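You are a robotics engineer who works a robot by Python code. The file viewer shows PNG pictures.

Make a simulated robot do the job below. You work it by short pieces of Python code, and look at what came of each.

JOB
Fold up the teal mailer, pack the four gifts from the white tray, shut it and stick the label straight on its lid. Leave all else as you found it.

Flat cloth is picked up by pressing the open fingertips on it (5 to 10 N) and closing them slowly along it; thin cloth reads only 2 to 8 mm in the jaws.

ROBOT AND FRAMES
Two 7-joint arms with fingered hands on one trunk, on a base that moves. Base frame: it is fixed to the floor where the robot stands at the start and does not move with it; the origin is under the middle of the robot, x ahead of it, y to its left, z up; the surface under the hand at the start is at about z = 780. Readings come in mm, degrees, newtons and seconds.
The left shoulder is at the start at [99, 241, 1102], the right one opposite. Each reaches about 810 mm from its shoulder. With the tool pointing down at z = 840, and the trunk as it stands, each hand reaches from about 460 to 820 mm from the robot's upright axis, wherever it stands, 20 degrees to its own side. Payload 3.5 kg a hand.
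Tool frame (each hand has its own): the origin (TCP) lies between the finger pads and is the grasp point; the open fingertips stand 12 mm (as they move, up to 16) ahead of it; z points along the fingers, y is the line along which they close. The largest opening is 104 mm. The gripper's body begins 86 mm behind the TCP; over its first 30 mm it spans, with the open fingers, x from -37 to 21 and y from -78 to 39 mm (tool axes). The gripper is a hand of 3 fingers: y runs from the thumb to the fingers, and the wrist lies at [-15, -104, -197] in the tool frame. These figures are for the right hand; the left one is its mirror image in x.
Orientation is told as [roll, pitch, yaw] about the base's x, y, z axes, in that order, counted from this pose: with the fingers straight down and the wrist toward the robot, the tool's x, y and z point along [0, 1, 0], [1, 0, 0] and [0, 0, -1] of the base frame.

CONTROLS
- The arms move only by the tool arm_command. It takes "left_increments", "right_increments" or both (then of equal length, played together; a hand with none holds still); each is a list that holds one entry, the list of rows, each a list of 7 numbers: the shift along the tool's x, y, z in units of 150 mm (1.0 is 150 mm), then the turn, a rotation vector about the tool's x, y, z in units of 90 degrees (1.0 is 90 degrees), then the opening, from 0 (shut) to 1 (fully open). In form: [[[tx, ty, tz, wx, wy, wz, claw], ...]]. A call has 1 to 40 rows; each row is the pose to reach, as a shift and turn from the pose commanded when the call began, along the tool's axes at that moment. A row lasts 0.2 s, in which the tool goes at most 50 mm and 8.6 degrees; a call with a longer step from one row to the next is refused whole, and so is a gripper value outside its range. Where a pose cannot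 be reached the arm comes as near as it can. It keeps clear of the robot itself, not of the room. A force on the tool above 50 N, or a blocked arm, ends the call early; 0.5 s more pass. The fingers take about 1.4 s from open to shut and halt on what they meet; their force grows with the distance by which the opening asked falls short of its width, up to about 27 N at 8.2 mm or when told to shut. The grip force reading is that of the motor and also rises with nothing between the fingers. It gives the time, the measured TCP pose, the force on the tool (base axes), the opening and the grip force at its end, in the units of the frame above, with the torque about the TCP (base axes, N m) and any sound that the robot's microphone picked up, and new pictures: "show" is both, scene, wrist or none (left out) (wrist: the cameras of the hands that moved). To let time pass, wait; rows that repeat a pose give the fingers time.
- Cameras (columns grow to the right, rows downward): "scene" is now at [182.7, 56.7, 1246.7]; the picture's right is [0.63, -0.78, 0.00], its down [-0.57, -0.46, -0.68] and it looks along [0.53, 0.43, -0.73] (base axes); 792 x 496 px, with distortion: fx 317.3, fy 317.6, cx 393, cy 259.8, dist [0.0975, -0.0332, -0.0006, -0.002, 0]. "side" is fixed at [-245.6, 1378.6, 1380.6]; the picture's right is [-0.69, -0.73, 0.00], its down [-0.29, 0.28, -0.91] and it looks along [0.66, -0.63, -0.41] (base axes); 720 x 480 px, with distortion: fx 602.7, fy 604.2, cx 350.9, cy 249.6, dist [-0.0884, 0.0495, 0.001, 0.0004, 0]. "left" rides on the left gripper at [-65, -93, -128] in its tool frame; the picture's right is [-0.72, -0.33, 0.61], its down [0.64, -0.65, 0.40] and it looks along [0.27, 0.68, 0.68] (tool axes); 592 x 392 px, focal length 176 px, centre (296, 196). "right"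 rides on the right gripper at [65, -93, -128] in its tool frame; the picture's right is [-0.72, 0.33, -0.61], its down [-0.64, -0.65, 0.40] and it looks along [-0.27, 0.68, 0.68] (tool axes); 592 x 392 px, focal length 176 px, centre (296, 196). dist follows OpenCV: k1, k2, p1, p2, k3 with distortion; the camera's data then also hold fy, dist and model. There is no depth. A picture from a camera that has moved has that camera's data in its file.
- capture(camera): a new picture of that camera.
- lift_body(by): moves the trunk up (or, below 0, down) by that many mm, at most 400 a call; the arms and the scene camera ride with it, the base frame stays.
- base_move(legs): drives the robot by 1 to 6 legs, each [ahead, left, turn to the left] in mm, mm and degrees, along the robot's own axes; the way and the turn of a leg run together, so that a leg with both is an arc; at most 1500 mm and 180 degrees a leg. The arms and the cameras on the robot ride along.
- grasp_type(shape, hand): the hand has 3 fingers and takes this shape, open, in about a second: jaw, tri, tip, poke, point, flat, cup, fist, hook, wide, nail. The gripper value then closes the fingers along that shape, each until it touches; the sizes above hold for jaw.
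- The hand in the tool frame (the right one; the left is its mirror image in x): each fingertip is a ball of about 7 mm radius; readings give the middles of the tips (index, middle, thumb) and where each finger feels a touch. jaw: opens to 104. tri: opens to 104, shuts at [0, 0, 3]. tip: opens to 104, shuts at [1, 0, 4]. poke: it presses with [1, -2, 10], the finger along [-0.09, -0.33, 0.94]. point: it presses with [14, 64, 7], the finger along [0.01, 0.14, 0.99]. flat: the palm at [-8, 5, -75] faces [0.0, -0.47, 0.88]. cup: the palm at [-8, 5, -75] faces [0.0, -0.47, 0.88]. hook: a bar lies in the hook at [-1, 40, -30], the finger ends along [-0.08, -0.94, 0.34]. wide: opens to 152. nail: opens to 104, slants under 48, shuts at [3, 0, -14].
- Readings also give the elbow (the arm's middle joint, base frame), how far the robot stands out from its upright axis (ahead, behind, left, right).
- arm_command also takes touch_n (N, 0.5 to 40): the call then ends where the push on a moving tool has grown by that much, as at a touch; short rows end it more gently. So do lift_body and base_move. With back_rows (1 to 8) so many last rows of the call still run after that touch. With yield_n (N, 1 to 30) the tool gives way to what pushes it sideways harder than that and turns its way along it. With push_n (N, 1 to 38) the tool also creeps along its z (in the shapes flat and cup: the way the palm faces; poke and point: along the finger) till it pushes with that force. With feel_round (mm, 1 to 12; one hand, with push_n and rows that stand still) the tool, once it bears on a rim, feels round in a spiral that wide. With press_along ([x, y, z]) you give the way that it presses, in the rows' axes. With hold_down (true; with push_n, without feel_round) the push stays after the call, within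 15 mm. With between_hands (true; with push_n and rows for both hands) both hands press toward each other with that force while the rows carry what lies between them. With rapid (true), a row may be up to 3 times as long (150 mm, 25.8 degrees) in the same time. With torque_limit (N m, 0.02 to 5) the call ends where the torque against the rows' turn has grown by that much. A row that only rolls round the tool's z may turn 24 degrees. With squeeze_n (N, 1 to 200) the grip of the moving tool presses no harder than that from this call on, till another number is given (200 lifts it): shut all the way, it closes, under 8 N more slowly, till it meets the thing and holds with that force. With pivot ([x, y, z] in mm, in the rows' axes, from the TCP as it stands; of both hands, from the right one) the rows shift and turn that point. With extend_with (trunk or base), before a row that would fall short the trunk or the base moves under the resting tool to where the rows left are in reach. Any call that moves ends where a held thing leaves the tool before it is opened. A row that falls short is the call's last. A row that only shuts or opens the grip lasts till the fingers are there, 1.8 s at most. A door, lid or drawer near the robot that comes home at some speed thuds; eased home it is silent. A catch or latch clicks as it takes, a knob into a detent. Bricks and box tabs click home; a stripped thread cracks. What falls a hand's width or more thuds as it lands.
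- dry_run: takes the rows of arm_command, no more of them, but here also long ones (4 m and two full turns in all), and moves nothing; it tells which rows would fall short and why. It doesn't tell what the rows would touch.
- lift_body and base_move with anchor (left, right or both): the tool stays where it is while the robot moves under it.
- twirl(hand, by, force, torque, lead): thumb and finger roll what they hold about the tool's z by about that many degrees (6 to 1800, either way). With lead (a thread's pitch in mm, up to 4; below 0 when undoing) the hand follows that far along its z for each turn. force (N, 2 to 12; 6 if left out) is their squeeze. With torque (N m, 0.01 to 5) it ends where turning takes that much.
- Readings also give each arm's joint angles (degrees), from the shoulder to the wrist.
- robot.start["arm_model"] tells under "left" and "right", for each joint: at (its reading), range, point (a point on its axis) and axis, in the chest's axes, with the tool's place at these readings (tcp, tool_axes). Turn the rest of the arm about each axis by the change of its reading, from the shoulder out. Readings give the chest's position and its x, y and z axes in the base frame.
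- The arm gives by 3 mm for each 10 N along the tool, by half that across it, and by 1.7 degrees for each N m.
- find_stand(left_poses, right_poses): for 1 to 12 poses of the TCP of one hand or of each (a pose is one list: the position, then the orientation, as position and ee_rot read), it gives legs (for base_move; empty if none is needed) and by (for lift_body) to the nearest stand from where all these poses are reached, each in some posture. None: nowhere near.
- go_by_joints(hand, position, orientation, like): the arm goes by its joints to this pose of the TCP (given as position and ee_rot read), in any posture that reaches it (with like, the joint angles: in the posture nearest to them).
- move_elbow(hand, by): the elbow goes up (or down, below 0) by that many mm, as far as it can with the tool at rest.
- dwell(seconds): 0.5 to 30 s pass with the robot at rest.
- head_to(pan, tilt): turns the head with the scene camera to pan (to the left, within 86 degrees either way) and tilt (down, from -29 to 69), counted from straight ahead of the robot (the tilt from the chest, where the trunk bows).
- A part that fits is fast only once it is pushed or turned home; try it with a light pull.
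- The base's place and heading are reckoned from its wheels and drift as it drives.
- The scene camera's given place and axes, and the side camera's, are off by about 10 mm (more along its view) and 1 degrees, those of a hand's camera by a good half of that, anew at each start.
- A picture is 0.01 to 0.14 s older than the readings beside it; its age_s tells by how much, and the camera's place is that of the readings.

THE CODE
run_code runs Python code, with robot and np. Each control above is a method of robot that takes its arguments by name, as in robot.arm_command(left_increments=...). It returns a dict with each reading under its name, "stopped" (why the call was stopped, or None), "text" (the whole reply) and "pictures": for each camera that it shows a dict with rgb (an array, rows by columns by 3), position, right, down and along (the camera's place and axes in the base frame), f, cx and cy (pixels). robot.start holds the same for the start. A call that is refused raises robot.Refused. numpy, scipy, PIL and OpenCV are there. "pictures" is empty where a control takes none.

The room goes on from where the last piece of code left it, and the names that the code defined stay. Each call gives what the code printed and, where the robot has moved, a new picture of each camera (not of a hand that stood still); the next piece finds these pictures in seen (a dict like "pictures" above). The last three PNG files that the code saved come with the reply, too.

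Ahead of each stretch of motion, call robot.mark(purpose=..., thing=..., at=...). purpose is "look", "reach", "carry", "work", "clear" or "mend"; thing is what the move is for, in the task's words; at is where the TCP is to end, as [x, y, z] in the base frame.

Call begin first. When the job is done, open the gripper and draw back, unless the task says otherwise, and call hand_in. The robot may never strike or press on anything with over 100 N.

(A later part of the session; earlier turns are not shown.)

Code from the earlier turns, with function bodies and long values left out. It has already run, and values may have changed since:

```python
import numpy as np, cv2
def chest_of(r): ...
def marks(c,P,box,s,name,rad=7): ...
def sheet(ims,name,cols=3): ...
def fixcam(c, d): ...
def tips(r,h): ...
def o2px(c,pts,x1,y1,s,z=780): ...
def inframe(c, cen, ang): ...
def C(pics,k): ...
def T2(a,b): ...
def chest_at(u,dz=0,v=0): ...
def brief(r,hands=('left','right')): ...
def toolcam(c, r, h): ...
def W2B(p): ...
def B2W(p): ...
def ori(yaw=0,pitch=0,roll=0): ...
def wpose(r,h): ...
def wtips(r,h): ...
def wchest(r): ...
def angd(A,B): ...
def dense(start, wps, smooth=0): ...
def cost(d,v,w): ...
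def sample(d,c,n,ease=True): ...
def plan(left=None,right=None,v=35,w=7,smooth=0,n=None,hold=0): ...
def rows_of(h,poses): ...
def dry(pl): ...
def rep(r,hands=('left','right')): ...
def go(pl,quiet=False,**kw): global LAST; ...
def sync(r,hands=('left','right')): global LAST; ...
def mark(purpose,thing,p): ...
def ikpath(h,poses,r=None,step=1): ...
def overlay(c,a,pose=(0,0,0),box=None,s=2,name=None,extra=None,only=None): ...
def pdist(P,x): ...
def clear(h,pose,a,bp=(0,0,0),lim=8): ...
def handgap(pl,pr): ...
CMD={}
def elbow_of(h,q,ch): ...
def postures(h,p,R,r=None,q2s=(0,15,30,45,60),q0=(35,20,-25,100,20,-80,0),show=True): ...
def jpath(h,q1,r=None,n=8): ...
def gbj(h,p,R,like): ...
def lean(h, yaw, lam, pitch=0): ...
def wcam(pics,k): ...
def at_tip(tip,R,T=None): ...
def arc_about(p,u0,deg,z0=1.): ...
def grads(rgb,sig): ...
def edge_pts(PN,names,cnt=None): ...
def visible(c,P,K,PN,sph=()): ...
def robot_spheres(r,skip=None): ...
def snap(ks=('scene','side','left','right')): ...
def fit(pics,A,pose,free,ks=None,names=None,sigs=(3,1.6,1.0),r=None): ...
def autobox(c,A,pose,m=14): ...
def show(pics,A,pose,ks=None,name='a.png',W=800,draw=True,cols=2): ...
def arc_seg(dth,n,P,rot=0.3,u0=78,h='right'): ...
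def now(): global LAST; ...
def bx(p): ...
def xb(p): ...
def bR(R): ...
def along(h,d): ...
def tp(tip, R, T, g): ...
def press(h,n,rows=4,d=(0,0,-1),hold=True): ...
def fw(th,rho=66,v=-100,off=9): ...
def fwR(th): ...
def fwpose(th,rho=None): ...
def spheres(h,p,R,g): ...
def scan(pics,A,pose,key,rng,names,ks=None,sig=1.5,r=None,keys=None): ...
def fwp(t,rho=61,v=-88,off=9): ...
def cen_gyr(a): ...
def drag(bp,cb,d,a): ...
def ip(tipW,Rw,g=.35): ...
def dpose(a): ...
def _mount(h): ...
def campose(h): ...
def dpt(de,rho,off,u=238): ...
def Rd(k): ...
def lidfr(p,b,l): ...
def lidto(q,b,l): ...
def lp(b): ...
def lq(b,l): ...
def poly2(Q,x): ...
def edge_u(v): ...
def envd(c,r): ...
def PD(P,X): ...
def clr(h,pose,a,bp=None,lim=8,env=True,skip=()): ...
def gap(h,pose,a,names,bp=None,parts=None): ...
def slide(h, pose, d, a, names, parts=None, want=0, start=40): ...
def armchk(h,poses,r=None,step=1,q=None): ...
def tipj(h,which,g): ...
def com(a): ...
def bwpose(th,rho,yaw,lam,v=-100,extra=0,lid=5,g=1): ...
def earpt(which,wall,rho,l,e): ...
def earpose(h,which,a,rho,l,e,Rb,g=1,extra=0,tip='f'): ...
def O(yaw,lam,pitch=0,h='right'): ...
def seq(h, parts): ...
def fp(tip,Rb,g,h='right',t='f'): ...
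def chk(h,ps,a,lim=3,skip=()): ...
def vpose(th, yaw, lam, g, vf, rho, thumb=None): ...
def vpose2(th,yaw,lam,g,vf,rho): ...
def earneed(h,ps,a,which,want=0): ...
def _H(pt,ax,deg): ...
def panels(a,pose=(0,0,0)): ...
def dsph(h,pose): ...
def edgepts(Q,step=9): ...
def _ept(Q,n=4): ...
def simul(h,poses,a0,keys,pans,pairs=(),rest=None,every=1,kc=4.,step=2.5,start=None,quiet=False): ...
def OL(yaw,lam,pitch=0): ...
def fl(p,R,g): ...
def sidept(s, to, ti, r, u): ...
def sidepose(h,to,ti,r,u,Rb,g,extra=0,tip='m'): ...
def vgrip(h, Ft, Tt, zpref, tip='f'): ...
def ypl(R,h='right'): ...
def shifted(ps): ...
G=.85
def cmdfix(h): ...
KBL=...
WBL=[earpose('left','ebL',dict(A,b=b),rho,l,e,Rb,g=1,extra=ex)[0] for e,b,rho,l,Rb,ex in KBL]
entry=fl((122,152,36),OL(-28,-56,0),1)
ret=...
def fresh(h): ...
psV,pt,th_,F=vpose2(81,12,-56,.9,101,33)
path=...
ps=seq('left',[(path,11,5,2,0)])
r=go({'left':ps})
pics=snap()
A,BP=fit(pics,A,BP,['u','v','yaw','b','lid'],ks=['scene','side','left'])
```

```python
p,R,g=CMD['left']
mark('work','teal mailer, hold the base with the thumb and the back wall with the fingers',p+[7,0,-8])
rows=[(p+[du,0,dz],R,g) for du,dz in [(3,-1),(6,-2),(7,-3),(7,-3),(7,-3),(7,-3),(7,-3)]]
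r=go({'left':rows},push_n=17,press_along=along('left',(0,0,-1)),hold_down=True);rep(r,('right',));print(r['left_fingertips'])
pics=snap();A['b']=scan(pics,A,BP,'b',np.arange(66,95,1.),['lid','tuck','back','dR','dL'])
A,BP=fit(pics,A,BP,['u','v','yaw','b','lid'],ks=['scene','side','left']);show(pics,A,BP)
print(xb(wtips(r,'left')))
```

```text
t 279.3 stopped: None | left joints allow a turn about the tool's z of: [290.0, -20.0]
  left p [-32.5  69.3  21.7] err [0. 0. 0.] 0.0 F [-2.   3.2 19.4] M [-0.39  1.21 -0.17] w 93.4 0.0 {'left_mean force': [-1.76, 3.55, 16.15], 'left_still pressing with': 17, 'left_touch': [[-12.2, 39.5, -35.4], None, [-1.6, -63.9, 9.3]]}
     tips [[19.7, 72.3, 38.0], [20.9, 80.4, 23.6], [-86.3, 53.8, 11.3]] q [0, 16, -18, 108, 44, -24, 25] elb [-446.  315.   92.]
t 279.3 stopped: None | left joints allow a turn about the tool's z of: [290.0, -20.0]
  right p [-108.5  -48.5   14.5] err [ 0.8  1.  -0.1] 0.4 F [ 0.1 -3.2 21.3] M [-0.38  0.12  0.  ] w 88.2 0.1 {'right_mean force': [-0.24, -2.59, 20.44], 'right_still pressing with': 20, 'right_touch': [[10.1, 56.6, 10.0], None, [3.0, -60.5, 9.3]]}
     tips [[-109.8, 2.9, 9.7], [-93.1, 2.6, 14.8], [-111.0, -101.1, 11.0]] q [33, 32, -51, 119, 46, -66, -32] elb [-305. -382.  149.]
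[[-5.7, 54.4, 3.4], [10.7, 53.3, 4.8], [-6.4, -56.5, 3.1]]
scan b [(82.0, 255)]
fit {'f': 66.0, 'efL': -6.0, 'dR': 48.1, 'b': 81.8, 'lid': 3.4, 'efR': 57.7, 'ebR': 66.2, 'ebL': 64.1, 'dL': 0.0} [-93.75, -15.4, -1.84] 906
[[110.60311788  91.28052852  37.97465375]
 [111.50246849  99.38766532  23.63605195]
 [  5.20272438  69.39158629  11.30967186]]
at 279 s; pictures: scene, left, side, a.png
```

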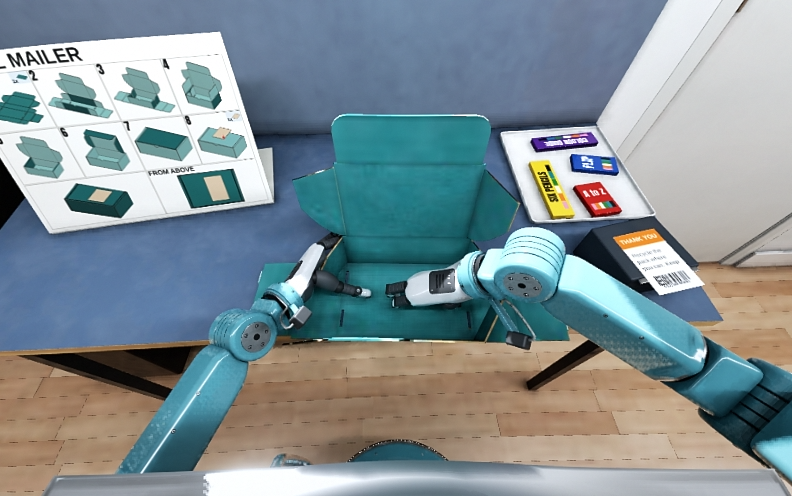

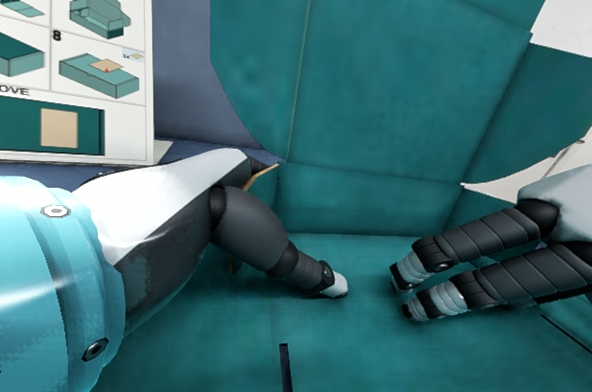

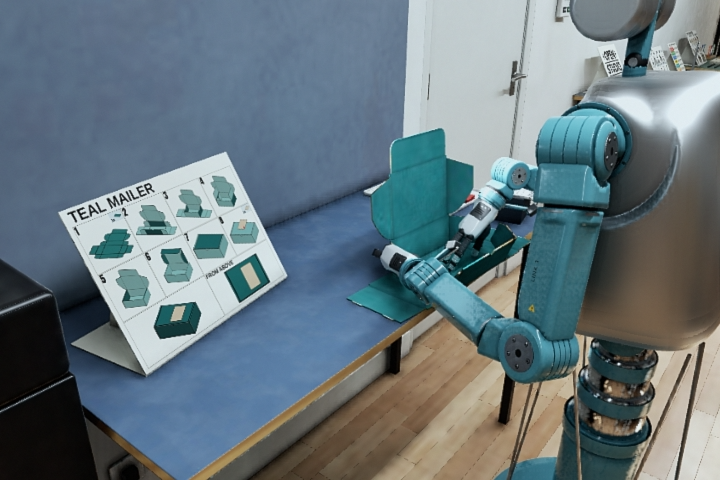

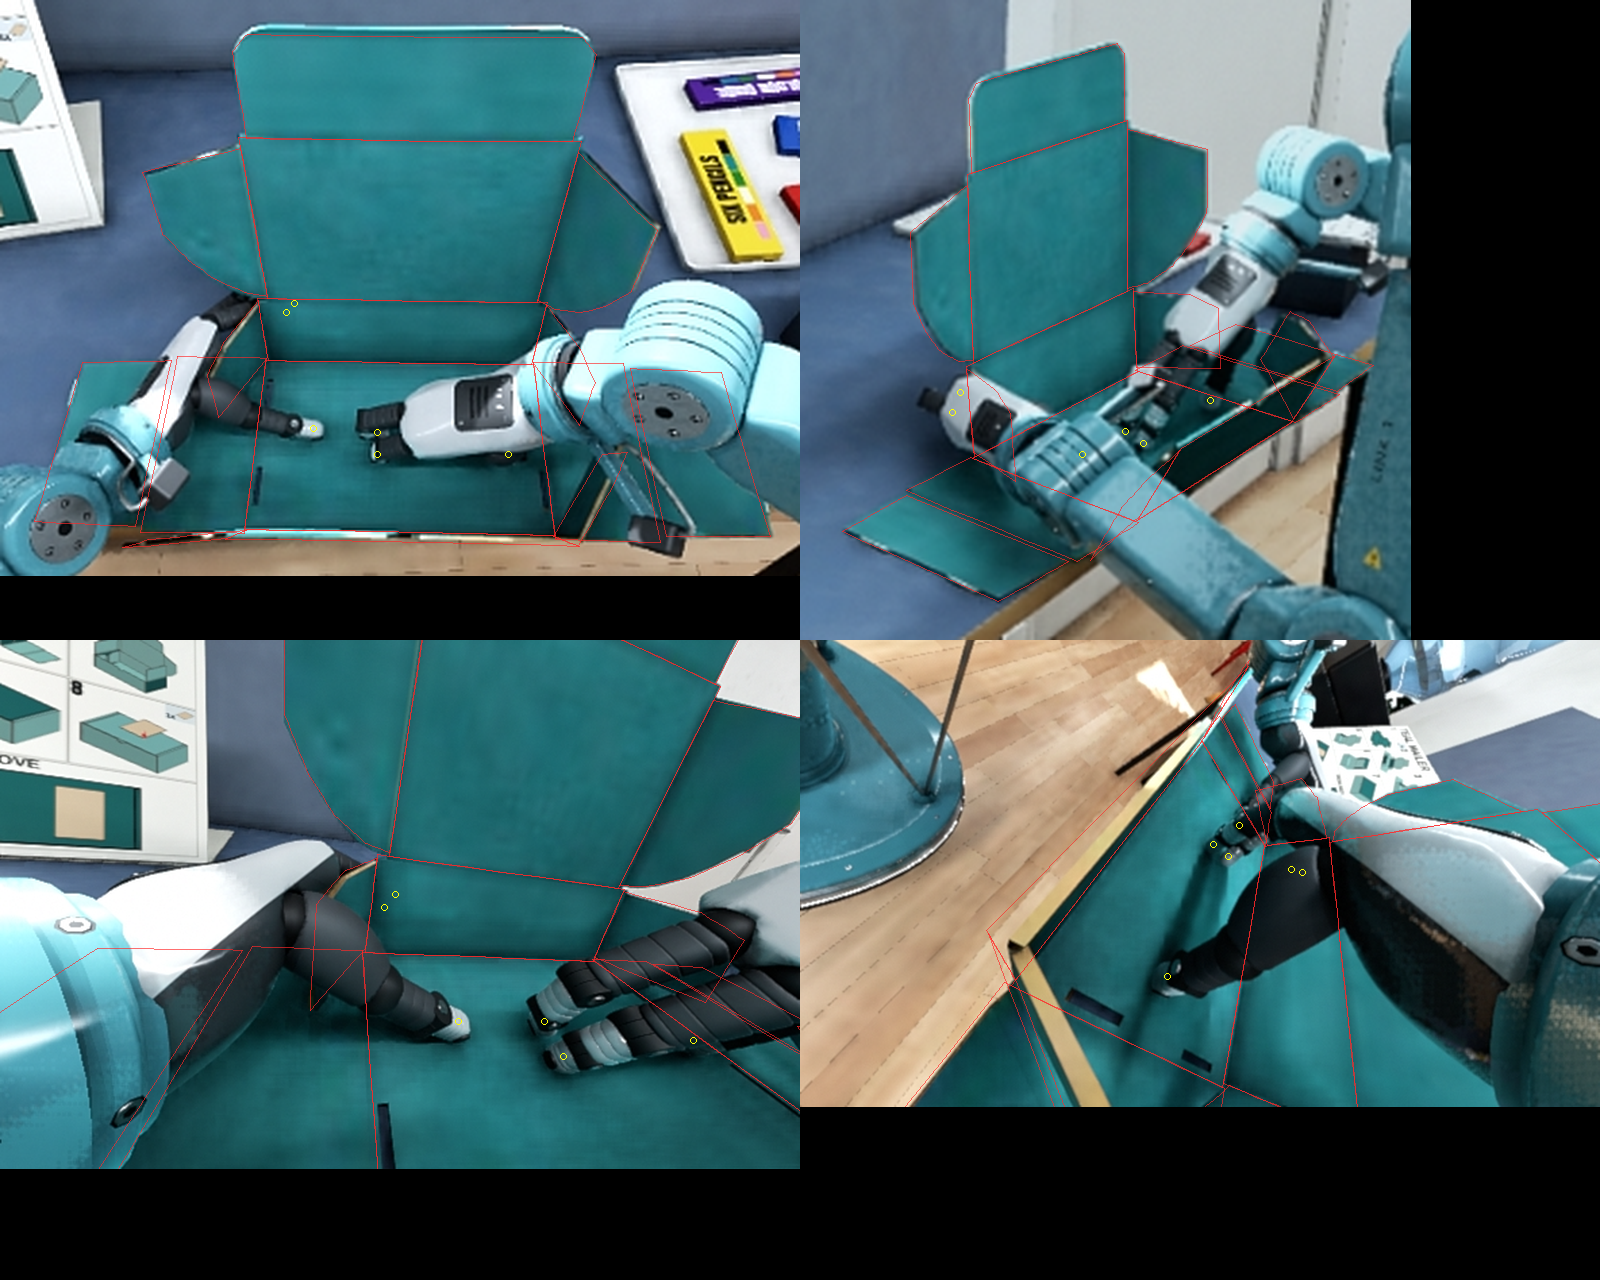

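```python
src='''
def _sph_jaw(h,p,R,g):
    m=1 if h=='right' else -1;y=7.3+52*g;o=[]
    def seg(a,b,ra,rb,n,nm):
        for t in np.linspace(0,1,n):o.append((np.array(a)*(1-t)+np.array(b)*t,ra*(1-t)+rb*t,nm))
    kn=(0,-(22+0.45*y),-42)
    seg((0,-y-.5,2.5),kn,7.5,11,6,'thumb');seg(kn,(0,-28,-85),13,17,4,'thumbbase')
    for x,pip in ((6,(7,22+.5*y,-35)),(-11,(-12,26+.67*y,-33))):
        seg((x,y,4),pip,7,8.7,5,'finger');seg(pip,(x*1.4,35,-72),8.7,10,4,'fingerbase')
    seg((-4,30,-80),(-8,-45,-120),20,26,6,'palm');o.append((np.array([-15,-58,-148.]),35,'collar'));o.append((np.array([-15,-104,-197.]),50,'wrist'));o.append((np.array([68,-97,-132.]),22,'cam'))
    return [(np.asarray(p)+R@(c*np.array([m,1,1])),r,n) for c,r,n in o]
def pgap(a,k1,k2):
    PN=panels(a);return min(PD(PN[k2],edgepts(PN[k1],3)).min(),PD(PN[k1],edgepts(PN[k2],3)).min())-2.6
'''
open('/workdir/runs/start0/lib14.py','w').write(src);exec(src)
print('dR',scan(pics,A,BP,'dR',np.arange(30,66,2.),['dR']))
for b in (62,66,70,74,78,82,86):
    print(b,[round(min(pgap(dict(A,b=b,oR=to,iR=ti),'dR',k) for k in ('iR','oR')),1) for to,ti in [(50,28),(58,32),(65,36),(72,40),(78,43),(82,55),(90,65),(90,75),(90,90),(90,130),(90,180)]])
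```

```text
scan dR [(44.0, 61)]
dR 44.0
62 [np.float64(38.6), np.float64(21.4), np.float64(17.1), np.float64(18.3), np.float64(20.0), np.float64(20.4), np.float64(20.7), np.float64(20.7), np.float64(20.7), np.float64(20.7), np.float64(20.7)]
66 [np.float64(34.2), np.float64(12.3), np.float64(8.8), np.float64(11.4), np.float64(14.0), np.float64(16.0), np.float64(15.7), np.float64(15.7), np.float64(15.7), np.float64(15.7), np.float64(15.7)]
70 [np.float64(32.1), np.float64(5.9), np.float64(0.6), np.float64(4.6), np.float64(8.2), np.float64(11.1), np.float64(10.9), np.float64(10.9), np.float64(10.9), np.float64(10.9), np.float64(10.9)]
74 [np.float64(31.9), np.float64(5.5), np.float64(-2.6), np.float64(-2.0), np.float64(2.5), np.float64(5.7), np.float64(6.2), np.float64(6.2), np.float64(6.2), np.float64(6.2), np.float64(6.2)]
78 [np.float64(31.5), np.float64(5.1), np.float64(-2.4), np.float64(-2.5), np.float64(-2.1), np.float64(0.6), np.float64(2.8), np.float64(2.8), np.float64(2.8), np.float64(2.8), np.float64(2.8)]
82 [np.float64(31.0), np.float64(4.8), np.float64(-2.2), np.float64(-2.2), np.float64(-2.0), np.float64(-2.5), np.float64(0.7), np.float64(0.9), np.float64(1.4), np.float64(1.7), np.float64(1.7)]
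86 [np.float64(30.4), np.float64(4.8), np.float64(-2.6), np.float64(-2.2), np.float64(-2.5), np.float64(-2.1), np.float64(-2.1), np.float64(-2.3), np.float64(-2.5), np.float64(-1.4), np.float64(0.5)]
at 279 s; pictures: none, as the robot has not moved
```

```python
A['dR']=45.
p,R,g=CMD['left'];dy=R[:,1].copy();dy[2]=0;dy/=np.linalg.norm(dy)
mark('work','teal mailer, let the back wall lean so the dust flap clears the side',p+dy*13)
rows=[(p+dy*13*t,R,.9+.1*t) for t in (.2,.45,.7,.9,1,1,1)]
r=go({'left':rows},push_n=17,press_along=along('left',(0,0,-1)),hold_down=True);rep(r,('right',));print(r['left_fingertips'])
pics=snap();A['b']=scan(pics,A,BP,'b',np.arange(56,85,1.),['lid','tuck','back','dR','dL'])
A,BP=fit(pics,A,BP,['u','v','yaw','b','lid'],ks=['scene','side','left']);show(pics,A,BP,ks=['scene','left'])
print(xb(wtips(r,'left')))
```

```text
t 281.2 stopped: None | left joints allow a turn about the tool's z of: [10.0, -20.0]
  left p [-23.2  70.   24.9] err [0. 0. 0.] 0.0 F [-5.2 -0.7 15.9] M [-0.27  1.12 -0.04] w 101.4 0.0 {'left_mean force': [-4.83, -2.56, 16.44], 'left_still pressing with': 17, 'left_touch': [[-12.9, 35.3, -34.9], None, [1.8, -69.0, 4.9]]}
     tips [[25.5, 71.0, 39.1], [35.6, 83.7, 28.1], [-82.8, 56.3, 12.5]] q [2, 15, -17, 107, 43, -25, 26] elb [-437.  310.   92.]
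t 281.2 stopped: None | left joints allow a turn about the tool's z of: [10.0, -20.0]
  right p [-108.5  -48.4   14.7] err [0.8 1.1 0.1] 0.3 F [-0.9 -3.5 19.5] M [-0.39  0.06  0.02] w 89.3 0.1 {'right_mean force': [-0.07, -2.71, 19.87], 'right_still pressing with': 20, 'right_touch': [[10.7, 55.8, 9.7], None, [3.2, -60.0, 9.0]]}
     tips [[-109.8, 3.0, 9.9], [-93.1, 2.7, 15.1], [-111.0, -101.0, 11.1]] q [33, 32, -51, 119, 46, -65, -32] elb [-305. -382.  149.]
[[-6.1, 50.1, 5.3], [11.1, 59.3, 3.8], [-3.8, -62.3, 0.9]]
scan b [(75.0, 235)]
fit {'f': 66.0, 'efL': -6.0, 'dR': 45.0, 'b': 75.7, 'lid': 1.8, 'efR': 57.7, 'ebR': 66.2, 'ebL': 64.1, 'dL': 0.0} [-93.84, -13.22, -2.06] 845
[[116.25951017  88.44397992  39.08628393]
 [125.88723322 101.46098039  28.1047245 ]
 [  8.51781213  69.84848038  12.54680578]]
at 281 s; pictures: scene, left, side, a.png
```

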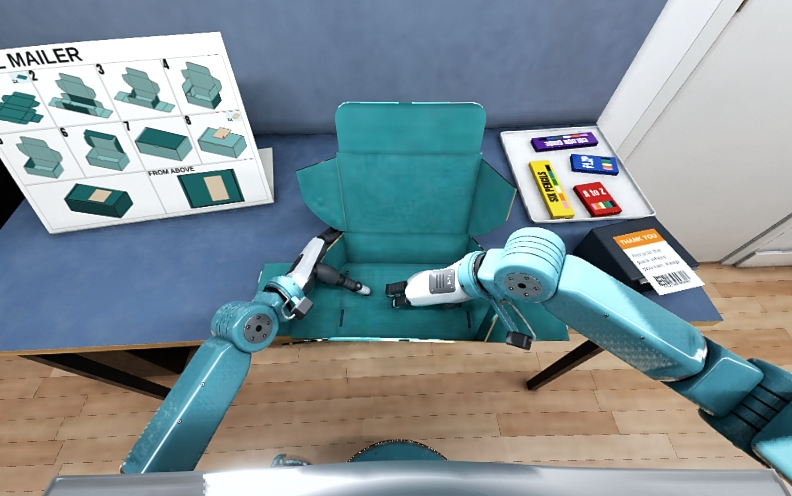

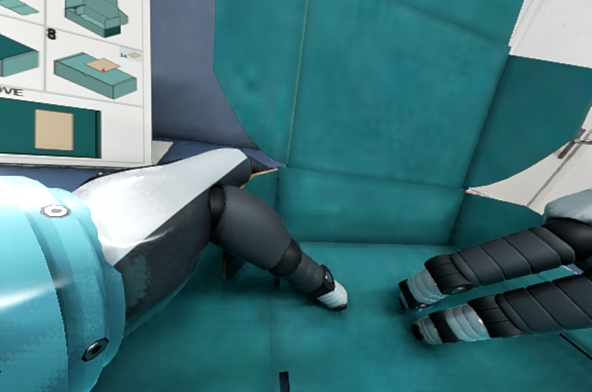

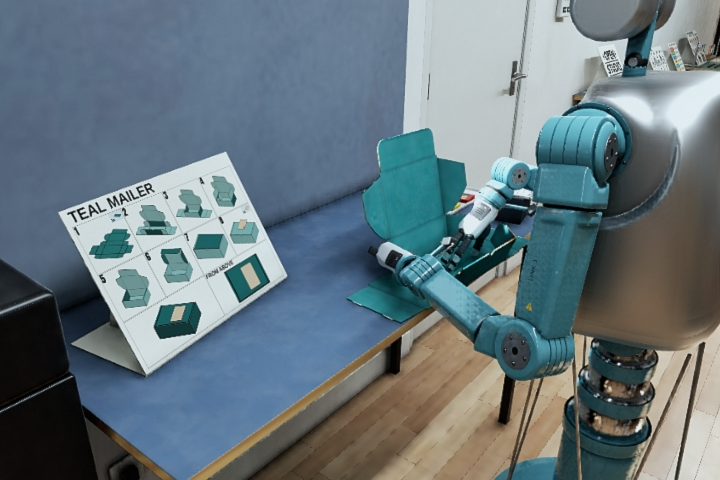

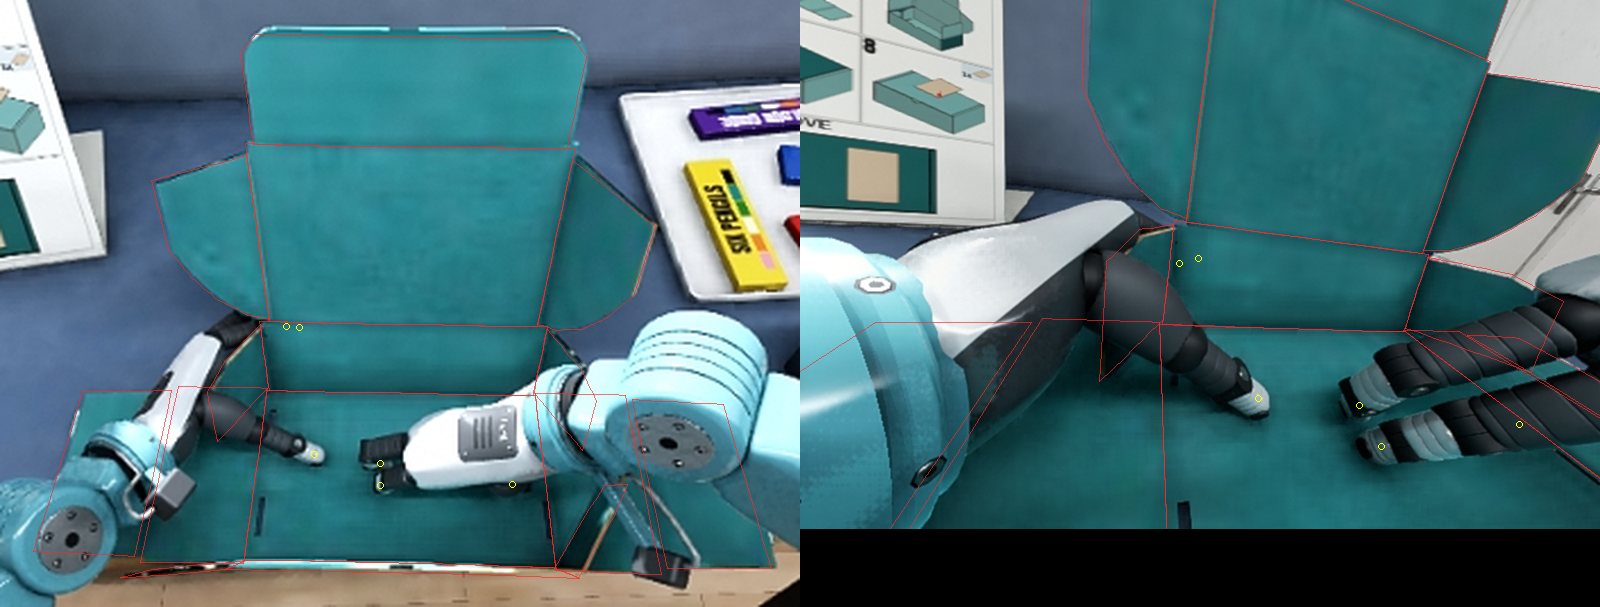

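```python
pm,Rm=campose('left');pc=cmdfix('left');print(pm)
CMD['left']=(pc,CMD['left'][1],1)
tgt=(np.r_[pm[:2]+dy[:2]*12,30.5],CMD['left'][1],1)
mark('work','teal mailer, let the back wall lean so the dust flap clears the side',tgt[0]-[0,0,6])
r=go({'left':[(np.r_[pm[:2],25],tgt[1],1),(np.r_[pm[:2]+dy[:2]*4,30],tgt[1],1),(np.r_[pm[:2]+dy[:2]*10,31],tgt[1],1),tgt]})
r=press('left',17,rows=4);print(r['left_fingertips'])
pics=snap();A['b']=scan(pics,A,BP,'b',np.arange(52,85,1.),['lid','tuck','back','dR','dL'])
A,BP=fit(pics,A,BP,['u','v','yaw','b','lid'],ks=['scene','side','left']);show(pics,A,BP,ks=['scene','left'])
print(xb(wtips(r,'left')))
```

```text
cmd left [[-21.0, 69.8, 20.0], [-20.8, 69.2, 20.0], [-19.8, 69.6, 16.6]] was [-23.2  70.   24.9]
[-23.10032633  70.86971486  23.86269838]
t 282.5 stopped: None | left joints allow a turn about the tool's z of: [10.0, -20.0]
  left p [-14.3  72.9  31.6] err [-3.1 -0.   1.1] 1.5 F [-2.6  0.9  2.4] M [-0.13  0.4   0.02] w 91.1 0.1 {'left_touch': [[-15.8, 46.4, -42.1], None, [10.1, -59.2, 7.7]]}
     tips [[36.6, 75.0, 47.5], [44.4, 86.3, 36.2], [-65.9, 65.2, 13.2]] q [3, 16, -17, 107, 43, -26, 26] elb [-429.  314.   95.]
t 284.0 stopped: None | left joints allow a turn about the tool's z of: [10.0, -20.0]
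  left p [-11.2  75.4  23.8] err [0. 0. 0.] 0.0 F [-0.1  3.5  9.3] M [-0.15  0.61 -0.15] w 92.0 0.0 {'left_mean force': [-0.83, 2.72, 7.88], 'left_still pressing with': 17, 'left_touch': [[-13.4, 44.0, -26.8], None, [-1.4, -58.1, 9.2]]}
     tips [[46.0, 80.0, 43.7], [47.6, 88.7, 28.6], [-63.2, 62.5, 13.1]] q [4, 17, -18, 105, 46, -23, 24] elb [-425.  321.   97.]
[[-6.3, 60.3, 2.2], [11.1, 59.3, 3.8], [-5.3, -54.4, 1.0]]
scan b [(58.0, 227), (70.0, 33), (84.0, 15)]
fit {'f': 66.0, 'efL': -6.0, 'dR': 45.0, 'b': 58.9, 'lid': 0.5, 'efR': 57.7, 'ebR': 66.2, 'ebL': 64.1, 'dL': 0.0} [-92.86, -14.43, -2.33] 836
[[134.87261821  99.97451566  43.68932718]
 [136.15105328 108.76935403  28.61164759]
 [ 26.52344394  78.03288934  13.06986492]]
at 286 s; pictures: scene, left, side, a.png
```

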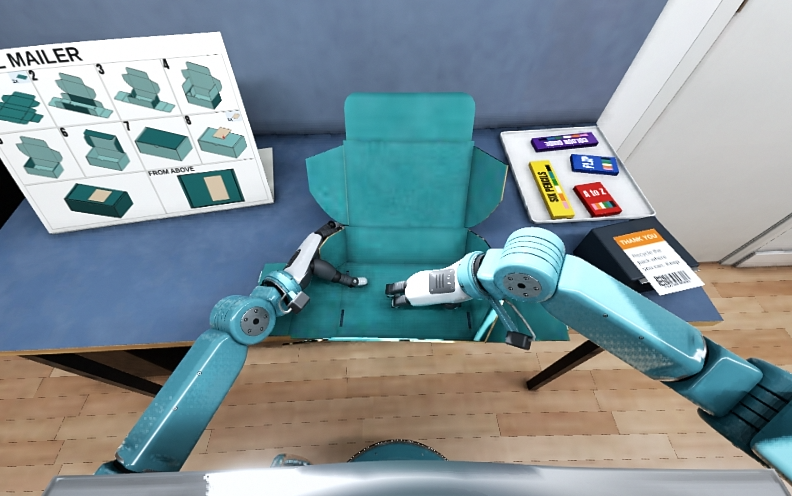

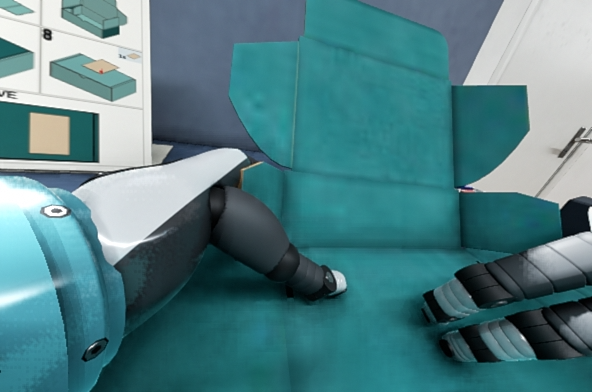

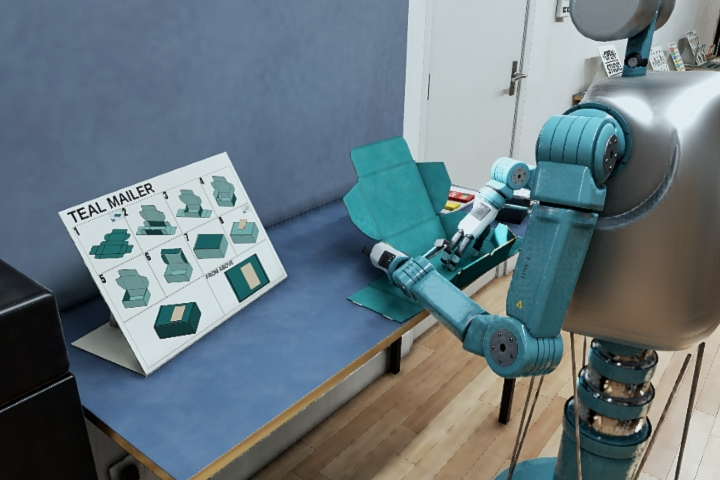

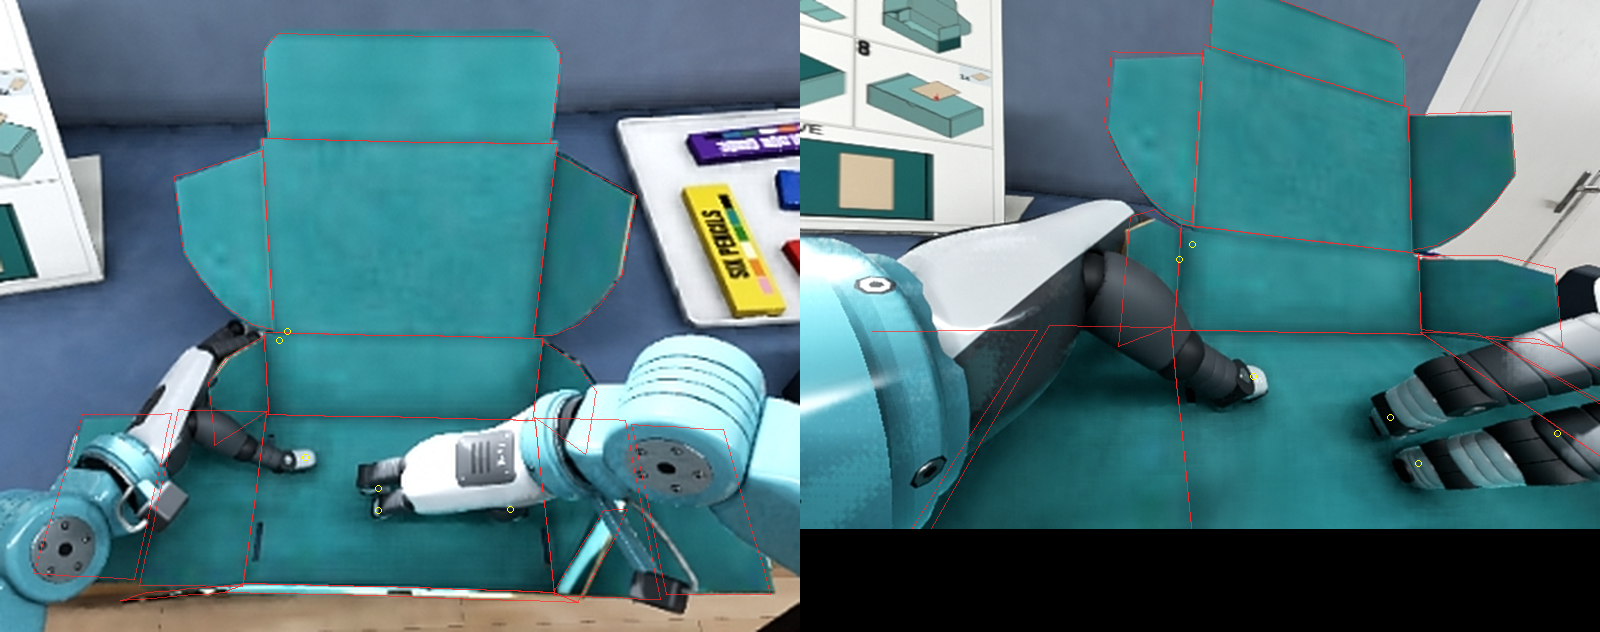

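```python
print('left now',campose('left')[0])
BP=[-93.3,-14.9,-2.15];A['lid']=2.
print('table edge in box',xb((edge_u(-243),-243,0)))
KA=[(0,0,26,-59,O(90,50),.6,7),(6,4,26,-59,O(90,50),.6,0),(20,12,26,-55,O(84,44,6),.6,0),(35,19,26,-46,O(72,32,15),.6,0),(50,27,25,-34,O(58,16,24),.6,0),(65,35,24,-20,O(44,-3,32),.58,0),(78,42,24,-8,O(34,-18,38),.55,0)]
PA=[sidepose('right',*k,tip='m' if i<4 else 'f') for i,k in enumerate(KA)]
def zof(yaw,lam,p): return O(yaw,lam,p)[:,2]
KBv=[((-4,-116,110),(-50,-140,56),zof(30,-22,40)),((-2,-98,109),(-48,-129,56),zof(36,-20,38)),((-2,-82,106),(-46,-126.5,54),zof(45,-15,36))]
PB=[vgrip('right',*k) for k in KBv];print([(ypl(p[1]),round(p[2],2)) for p in PB])
a2=dict(A,oR=0,iR=0)
keys=['oR','iR','f','efR','ebR'];pans=['oR','iR','front','efR','ebR'];pairs=[('efR','oR'),('ebR','oR'),('efR','iR'),('ebR','iR')]
o,rest=simul('right',PA+PB,a2,keys,pans,pairs)
for p,a_ in zip(PA+PB,o):print(clr('right',p,a_,skip=('iR','oR'),lim=8),round(pgap(a_,'dR','iR')))
pr,Rr=campose('right');pc=cmdfix('right');print(pr)
CMD['right']=(pc,CMD['right'][1],G)
preA=(PA[0][0]+[-38,0,-3],PA[0][1],.6)
wr=[(pr+[0,0,30],CMD['right'][1],G),(bx((-18,-44,112)),bR(O(88,17)),.8),(bx((-40,-200,116)),bR(O(90,28)),.7),(bx((-104,-258,60)),bR(O(90,44)),.6),(preA[0]+[-4,0,30],preA[1],.6),preA]
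pl=plan(right=wr,v=34,w=7,smooth=8);print(len(pl['right']))
chk('right',pl['right'][1:],a2,lim=10);armchk('right',pl['right']+PA+PB,step=2)
```

```text
left now [-11.62476094  77.19674557  20.56774791]
table edge in box [ -45.88719812 -229.98339384    0.        ]
[((30, 48, -22), np.float64(0.57)), ((36, 45, -20), np.float64(0.59)), ((47, 41, -14), np.float64(0.64))]
0 [ -69. -264.  -36.] 0.6 {'oR': 0, 'iR': 0, 'f': 66, 'efR': 58, 'ebR': 66} {}
1 [ -69. -267.  -16.] 0.6 {'oR': 7, 'iR': 3, 'f': 66, 'efR': 58, 'ebR': 66} {'finger/iR': 0.4}
2 [ -70. -265.   14.] 0.6 {'oR': 28, 'iR': 12, 'f': 66, 'efR': 58, 'ebR': 66} {'finger/iR': 0.4, 'fingerbase/iR': 0.4}
3 [ -68. -250.   43.] 0.6 {'oR': 41, 'iR': 21, 'f': 65, 'efR': 62, 'ebR': 66} {'finger/iR': 0.4, 'fingerbase/iR': 0.4, 'efR/oR': 0.1}
4 [ -56. -221.   72.] 0.6 {'oR': 46, 'iR': 35, 'f': 64, 'efR': 66, 'ebR': 66} {'finger/iR': 0.4, 'fingerbase/iR': 0.4, 'efR/oR': 0.2}
5 [ -46. -182.   85.] 0.58 {'oR': 65, 'iR': 33, 'f': 64, 'efR': 77, 'ebR': 76} {'finger/iR': 1.6, 'efR/oR': 0.5, 'ebR/oR': 0.2}
6 [ -34. -147.   90.] 0.55 {'oR': 68, 'iR': 65, 'f': 64, 'efR': 79, 'ebR': 77} {'finger/iR': 1.9, 'efR/oR': 0.5, 'ebR/oR': 0.3}
7 [ -29. -129.   85.] 0.57 {'oR': 75, 'iR': 64, 'f': 64, 'efR': 83, 'ebR': 83} {'thumb/oR': 1.1, 'finger/iR': 1.6, 'efR/oR': 0.6, 'ebR/iR': 0.6}
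8 [ -27. -115.   85.] 0.59 {'oR': 86, 'iR': 59, 'f': 71, 'efR': 88, 'ebR': 95} {'thumb/oR': 2.4, 'finger/iR': 1.8, 'efR/oR': 0.1, 'efR/iR': 1.4, 'ebR/iR': 1.0}
9 [ -26. -105.   83.] 0.64 {'oR': 88, 'iR': 68, 'f': 76, 'efR': 89, 'ebR': 102} {'thumb/oR': 2.9, 'finger/iR': 2.2, 'efR/oR': 0.2, 'efR/iR': 1.9, 'ebR/iR': 2.2}
{'finger/table': 5.8} 113
{'finger/table': 6.0} 105
{} 81
{} 63
{} 44
{} 26
{} 26
{} 27
{'thumb/efR': 4.1} 29
{'thumb/efR': 2.4} 30
cmd right [[-109.2, -51.7, 4.7], [-109.8, -50.9, 4.5], [-108.7, -50.0, 4.3]] was [-109.3  -49.6   14.6]
[-107.14924241  -50.41403823   15.08836504]
15
0 [-108.  -51.   22.] [ 34  32 -50 120  46 -66 -32] 0.0 elb [-306. -384.  153.] wr [-153. -157.  213.] env 141 label
2 [-111.  -55.   87.] [ 40  32 -48 128  50 -77 -25] 0.0 elb [-281. -385.  170.] wr [-159. -158.  280.] env 135 label
4 [-121. -102.  113.] [ 38  42 -42 137  55 -76 -26] 0.0 elb [-302. -429.  191.] wr [-181. -203.  303.] env 159 label
6 [-133. -168.  115.] [ 27  60 -33 141  62 -61 -35] 3.4 elb [-359. -494.  241.] wr [-202. -271.  300.] env 203 label
7 [-138. -200.  116.] [ 21  72 -29 141  68 -49 -42] 6.6 elb [-387. -522.  288.] wr [-210. -306.  297.] env 209 disp
8 [-154. -225.  105.] [ 15  86 -34 141  69 -28 -46] 13.4 elb [-407. -540.  356.] wr [-232. -337.  276.] env 191 label
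9 [-175. -242.   87.] [ 15  95 -49 141  41  -9 -30] 17.5 elb [-417. -542.  397.] wr [-269. -360.  244.] env 179 label
10 [-196. -260.   69.] [  78   99 -121  141   -6   -4    1] 13.0 elb [-463. -541.  383.] wr [-312. -374.  216.] env 189 label
12 [-212. -274.   10.] [  82   91 -144  134  -83  -24   64] 0.0 elb [-429. -542.  362.] wr [-353. -373.  152.] env 195 label
14 [-210. -276.  -39.] [  73   77 -144  123  -87  -38   70] 0.0 elb [-371. -531.  331.] wr [-355. -375.   99.] env 185 label
16 [-172. -279.  -16.] [  79   81 -141  125  -84  -29   71] 0.0 elb [-381. -535.  346.] wr [-318. -378.  123.] env 152 label
18 [-171. -262.   43.] [  85   92 -134  136  -64  -17   80] 0.0 elb [-430. -542.  367.] wr [-307. -368.  185.] env 169 label
20 [-146. -195.   85.] [  85   84 -128  136  -69  -21  127] 0.0 elb [-389. -538.  359.] wr [-273. -342.  196.] env 154 label
22 [-127. -143.   85.] [  73   68 -126  125  -93  -46  158] 0.0 elb [-323. -513.  315.] wr [-265. -314.  127.] env 126 table
24 [-123. -119.   83.] [  82   66 -126  125  -93  -29  159] 0.0 elb [-304. -508.  331.] wr [-223. -306.  156.] env 115 label
at 290 s; pictures: scene, left, side
```

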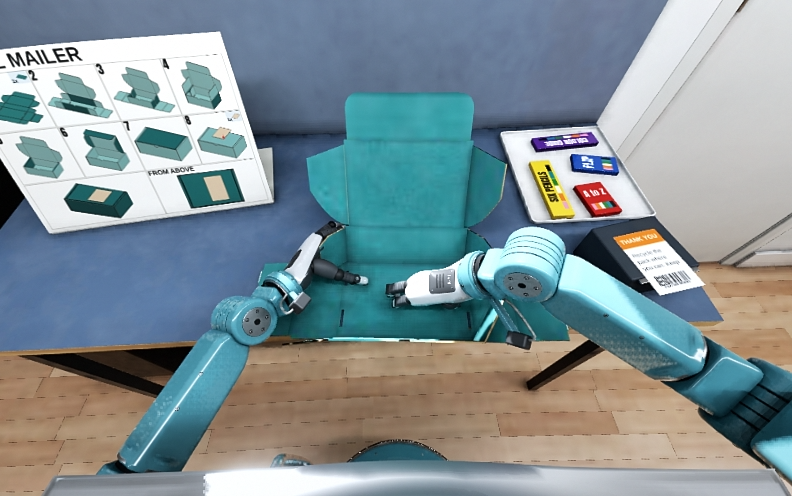

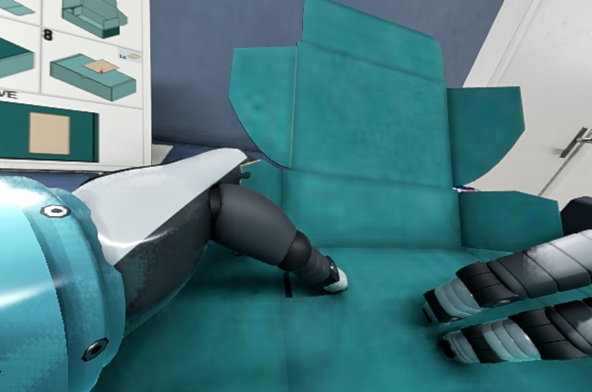

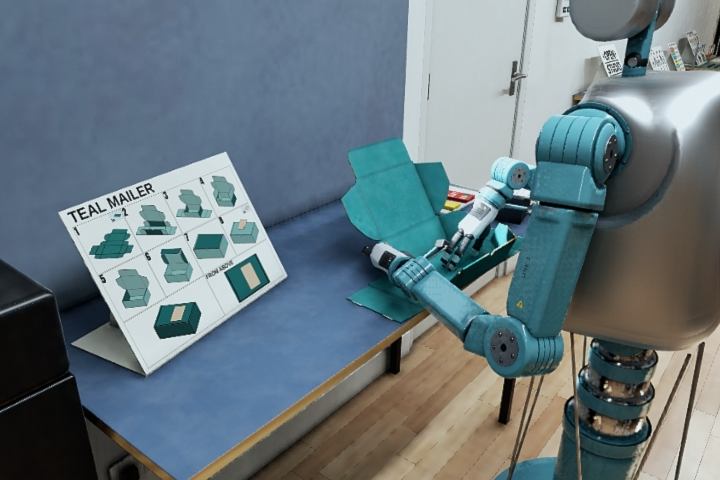

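```python
KA=[(0,0,56,-60,O(-8,-55,10),1,7),(6,5,54,-60,O(-8,-55,10),1,0),(18,15,46,-54,O(-6,-55,12),.95,0),(34,23,36,-40,O(0,-52,18),.85,0),(50,29,28,-24,O(8,-46,25),.72,0),(65,35,24,-10,O(18,-38,32),.62,0),(76,42,24,-4,O(26,-30,38),.56,0)]
PA=[sidepose('right',*k,tip='i' if i<4 else 'f') for i,k in enumerate(KA)]
KBv=[((2,-116,110),(-50,-140,56),zof(30,-28,40)),((2,-98,109),(-48,-129,56),zof(36,-24,38)),((0,-82,106),(-46,-126.5,54),zof(45,-18,36))]
PB=[vgrip('right',*k) for k in KBv];print([(ypl(p[1]),round(p[2],2)) for p in PB])
o,rest=simul('right',PA+PB,a2,keys,pans,pairs)
for p,a_ in zip(PA+PB,o):print(clr('right',p,a_,skip=('iR','oR'),lim=8),round(pgap(a_,'dR','iR')),np.round(xb(p[0]+p[1]@tipj('right','i',p[2]))),np.round(xb(p[0]+p[1]@tipj('right','t',p[2]))))
preA=(PA[0][0]+[-32,-6,0],PA[0][1],1)
wr=[(pr+[0,0,30],CMD['right'][1],G),(bx((-16,-46,112)),bR(O(80,8)),G),(bx((-40,-200,120)),bR(O(45,-22,4)),.9),(bx((-128,-268,70)),bR(O(10,-46,8)),1),(preA[0]+[-2,0,34],preA[1],1),preA]
pl=plan(right=wr,v=34,w=8,smooth=8);print(len(pl['right']))
chk('right',pl['right'][1:],a2,lim=10);armchk('right',pl['right']+PA+PB,step=2)
```

```text
[((26, 45, -30), np.float64(0.61)), ((33, 44, -26), np.float64(0.62)), ((46, 40, -17), np.float64(0.65))]
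0 [-118. -253.  -43.] 1 {'oR': 0, 'iR': 0, 'f': 66, 'efR': 58, 'ebR': 66} {}
1 [-118. -254.  -13.] 1 {'oR': 6, 'iR': 6, 'f': 66, 'efR': 58, 'ebR': 66} {'finger/iR': 0.1}
2 [-109. -240.   28.] 0.95 {'oR': 17, 'iR': 16, 'f': 66, 'efR': 58, 'ebR': 66} {'finger/iR': 0.4}
3 [ -88. -217.   55.] 0.85 {'oR': 36, 'iR': 16, 'f': 66, 'efR': 58, 'ebR': 66} {'finger/iR': 0.7}
4 [ -66. -195.   74.] 0.72 {'oR': 52, 'iR': 22, 'f': 64, 'efR': 69, 'ebR': 67} {'finger/iR': 1.1, 'efR/oR': 0.3}
5 [ -44. -170.   85.] 0.62 {'oR': 66, 'iR': 31, 'f': 64, 'efR': 78, 'ebR': 76} {'finger/iR': 1.5, 'efR/oR': 0.5, 'ebR/oR': 0.2}
6 [ -32. -148.   88.] 0.56 {'oR': 66, 'iR': 65, 'f': 64, 'efR': 78, 'ebR': 76} {'finger/iR': 1.9, 'efR/oR': 0.5, 'ebR/oR': 0.2}
7 [ -26. -129.   86.] 0.61 {'oR': 75, 'iR': 62, 'f': 64, 'efR': 83, 'ebR': 83} {'thumb/oR': 1.0, 'finger/iR': 1.7, 'efR/oR': 0.6, 'ebR/iR': 0.6}
8 [ -25. -115.   85.] 0.62 {'oR': 86, 'iR': 58, 'f': 71, 'efR': 88, 'ebR': 95} {'thumb/oR': 2.3, 'finger/iR': 1.9, 'efR/oR': 0.1, 'efR/iR': 1.4, 'ebR/iR': 1.0}
9 [ -25. -106.   83.] 0.65 {'oR': 88, 'iR': 68, 'f': 76, 'efR': 90, 'ebR': 102} {'thumb/oR': 2.6, 'finger/iR': 2.5, 'efR/oR': 0.2, 'efR/iR': 1.9, 'ebR/iR': 2.2}
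{} 113 [ -60. -255.  -30.] [-176. -243.  -55.]
{} 107 [ -60. -255.    0.] [-176. -243.  -25.]
{} 94 [ -54. -239.   43.] [-164. -232.   15.]
{} 70 [ -40. -211.   73.] [-137. -215.   37.]
{} 43 [ -27. -183.   95.] [-106. -199.   54.]
{} 26 [ -15. -154.  106.] [ -76. -179.   62.]
{} 26 [ -10. -129.  111.] [ -58. -159.   64.]
{} 27 [  -4. -111.  113.] [ -50. -140.   56.]
{'thumb/efR': 4.1} 29 [ -4. -93. 112.] [ -48. -129.   56.]
{'thumb/efR': 2.4} 30 [ -7. -78. 108.] [ -46. -126.   54.]
19
  15 [-148. -262.    5.] {'finger/iR': 8.7}
0 [-108.  -51.   22.] [ 34  32 -50 120  46 -66 -32] 0.0 elb [-306. -384.  153.] wr [-153. -157.  213.] env 141 label
2 [-110.  -56.   86.] [ 40  31 -46 126  52 -79 -20] 0.0 elb [-277. -380.  169.] wr [-148. -158.  281.] env 133 label
4 [-117.  -93.  114.] [ 38  36 -37 130  60 -82 -10] 0.0 elb [-289. -406.  179.] wr [-147. -202.  307.] env 144 label
6 [-128. -146.  116.] [ 28  46 -24 131  70 -76  -5] 0.0 elb [-338. -449.  191.] wr [-152. -270.  301.] env 166 label
8 [-138. -197.  119.] [ 15  54  -9 129  81 -71  -3] 0.0 elb [-388. -481.  210.] wr [-162. -336.  292.] env 174 label
10 [-164. -230.  107.] [ -9  51  11 130  86 -66  -4] 0.0 elb [-464. -477.  203.] wr [-206. -386.  262.] env 157 label
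12 [-199. -255.   88.] [-27  39  27 130  91 -63 -10] 0.0 elb [-548. -437.  189.] wr [-270. -421.  219.] env 157 label
14 [-232. -277.   66.] [-37  26  34 127  98 -61 -17] 0.0 elb [-606. -386.  188.] wr [-332. -444.  175.] env 185 label
16 [-251. -271.    5.] [-39  11  31 117 102 -57 -32] 0.0 elb [-634. -309.  172.] wr [-391. -422.   91.] env 217 table
18 [-253. -269.  -43.] [-35   7  29 107 104 -57 -42] 0.0 elb [-621. -288.  156.] wr [-401. -416.   38.] env 213 table
20 [-221. -264.  -13.] [-33   9  27 113  99 -54 -31] 0.0 elb [-613. -300.  152.] wr [-369. -410.   68.] env 189 table
22 [-190. -229.   55.] [-31  13  25 125  94 -53 -24] 0.0 elb [-599. -317.  147.] wr [-329. -388.  127.] env 163 label
24 [-144. -183.   85.] [-19  16  16 127  87 -54 -33] 0.0 elb [-544. -332.  122.] wr [-267. -357.  153.] env 122 label
26 [-124. -143.   86.] [-15  10  11 123  92 -53 -54] 0.0 elb [-528. -299.  107.] wr [-250. -323.  126.] env 111 label
28 [-122. -119.   83.] [ -8  16   4 123  84 -59 -50] 0.0 elb [-489. -327.  104.] wr [-215. -310.  155.] env 107 label
at 290 s; pictures: none, as the robot has not moved
```

```python
d=dry(pl)
mark('reach','teal mailer, right side panel',preA[0])
r=go(pl);rep(r,('left',));print(r['right_fingertips'],r['left_fingertips'])
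pics=snap();A,BP=fit(pics,A,BP,['u','v','yaw','b'],ks=['scene','side','left']);fresh('right')
E=np.array([(edge_u(v),v,0) for v in np.arange(-420,-100,20.)])
ims=[overlay(wcam(pics,'scene'),A,BP,(430,230,740,420),3.5,extra=np.r_[E,wtips(r,'right')]),overlay(wcam(pics,'right'),A,BP,(100,40,500,340),2.7,extra=np.r_[E,wtips(r,'right')])]
sheet(ims,'a.png',1);print(xb(wtips(r,'right')))
```

```text
DRY 19 rows: every row is in reach
right fingertips at the last pose, as now bent (base frame): [[412.0, 87.0, 748.0], [414.0, 77.0, 735.0], [311.0, 90.0, 727.0]]
t 294.4 stopped: None | right joints allow a turn about the tool's z of: [20.0, -150.0]
  right p [-250.1 -269.7  -41.9] err [ 2.8 -0.2  1.6] 0.3 F [-0.1  0.3 -0.5] M [ 0.    0.02 -0.04] w 96.4 0.0 
     tips [[-194.4, -273.6, -29.4], [-191.6, -282.8, -43.4], [-306.7, -258.8, -53.2]] q [-38, 14, 23, 107, 111, -50, -44] elb [-626. -322.  171.]
t 294.4 stopped: None | right joints allow a turn about the tool's z of: [20.0, -150.0]
  left p [-7.7 77.4 17.6] err [ 3.4  2.1 -6.2] 0.8 F [ 1.3  5.1 16.4] M [-0.24  0.89 -0.24] w 96.4 0.1 {'left_still pressing with': 17, 'left_touch': [None, None, [-5.9, -60.3, 8.4]]}
     tips [[48.5, 81.1, 36.2], [51.1, 90.7, 21.7], [-60.0, 60.2, 11.3]] q [4, 18, -19, 104, 47, -22, 24] elb [-425.  324.   98.]
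[[5.7, 56.8, 3.2], [-11.1, 58.8, 4.5], [-0.6, -58.7, 1.4]] [[-6.5, 58.9, 3.0], [11.1, 59.3, 3.8], [-10.8, -54.3, 2.4]]
fit {'f': 66.0, 'efL': -6.0, 'dR': 45.0, 'b': 55.4, 'lid': 2.0, 'efR': 57.7, 'ebR': 66.2, 'ebL': 64.1, 'dL': 0.0} [-93.41, -15.64, -2.12] 1003
[[ -91.4176805  -261.54485916  -29.41948313]
 [ -88.19476389 -270.59866226  -43.40416968]
 [-204.13997467 -250.91209016  -53.16413767]]
at 298 s; pictures: scene, right, side, a.png
```

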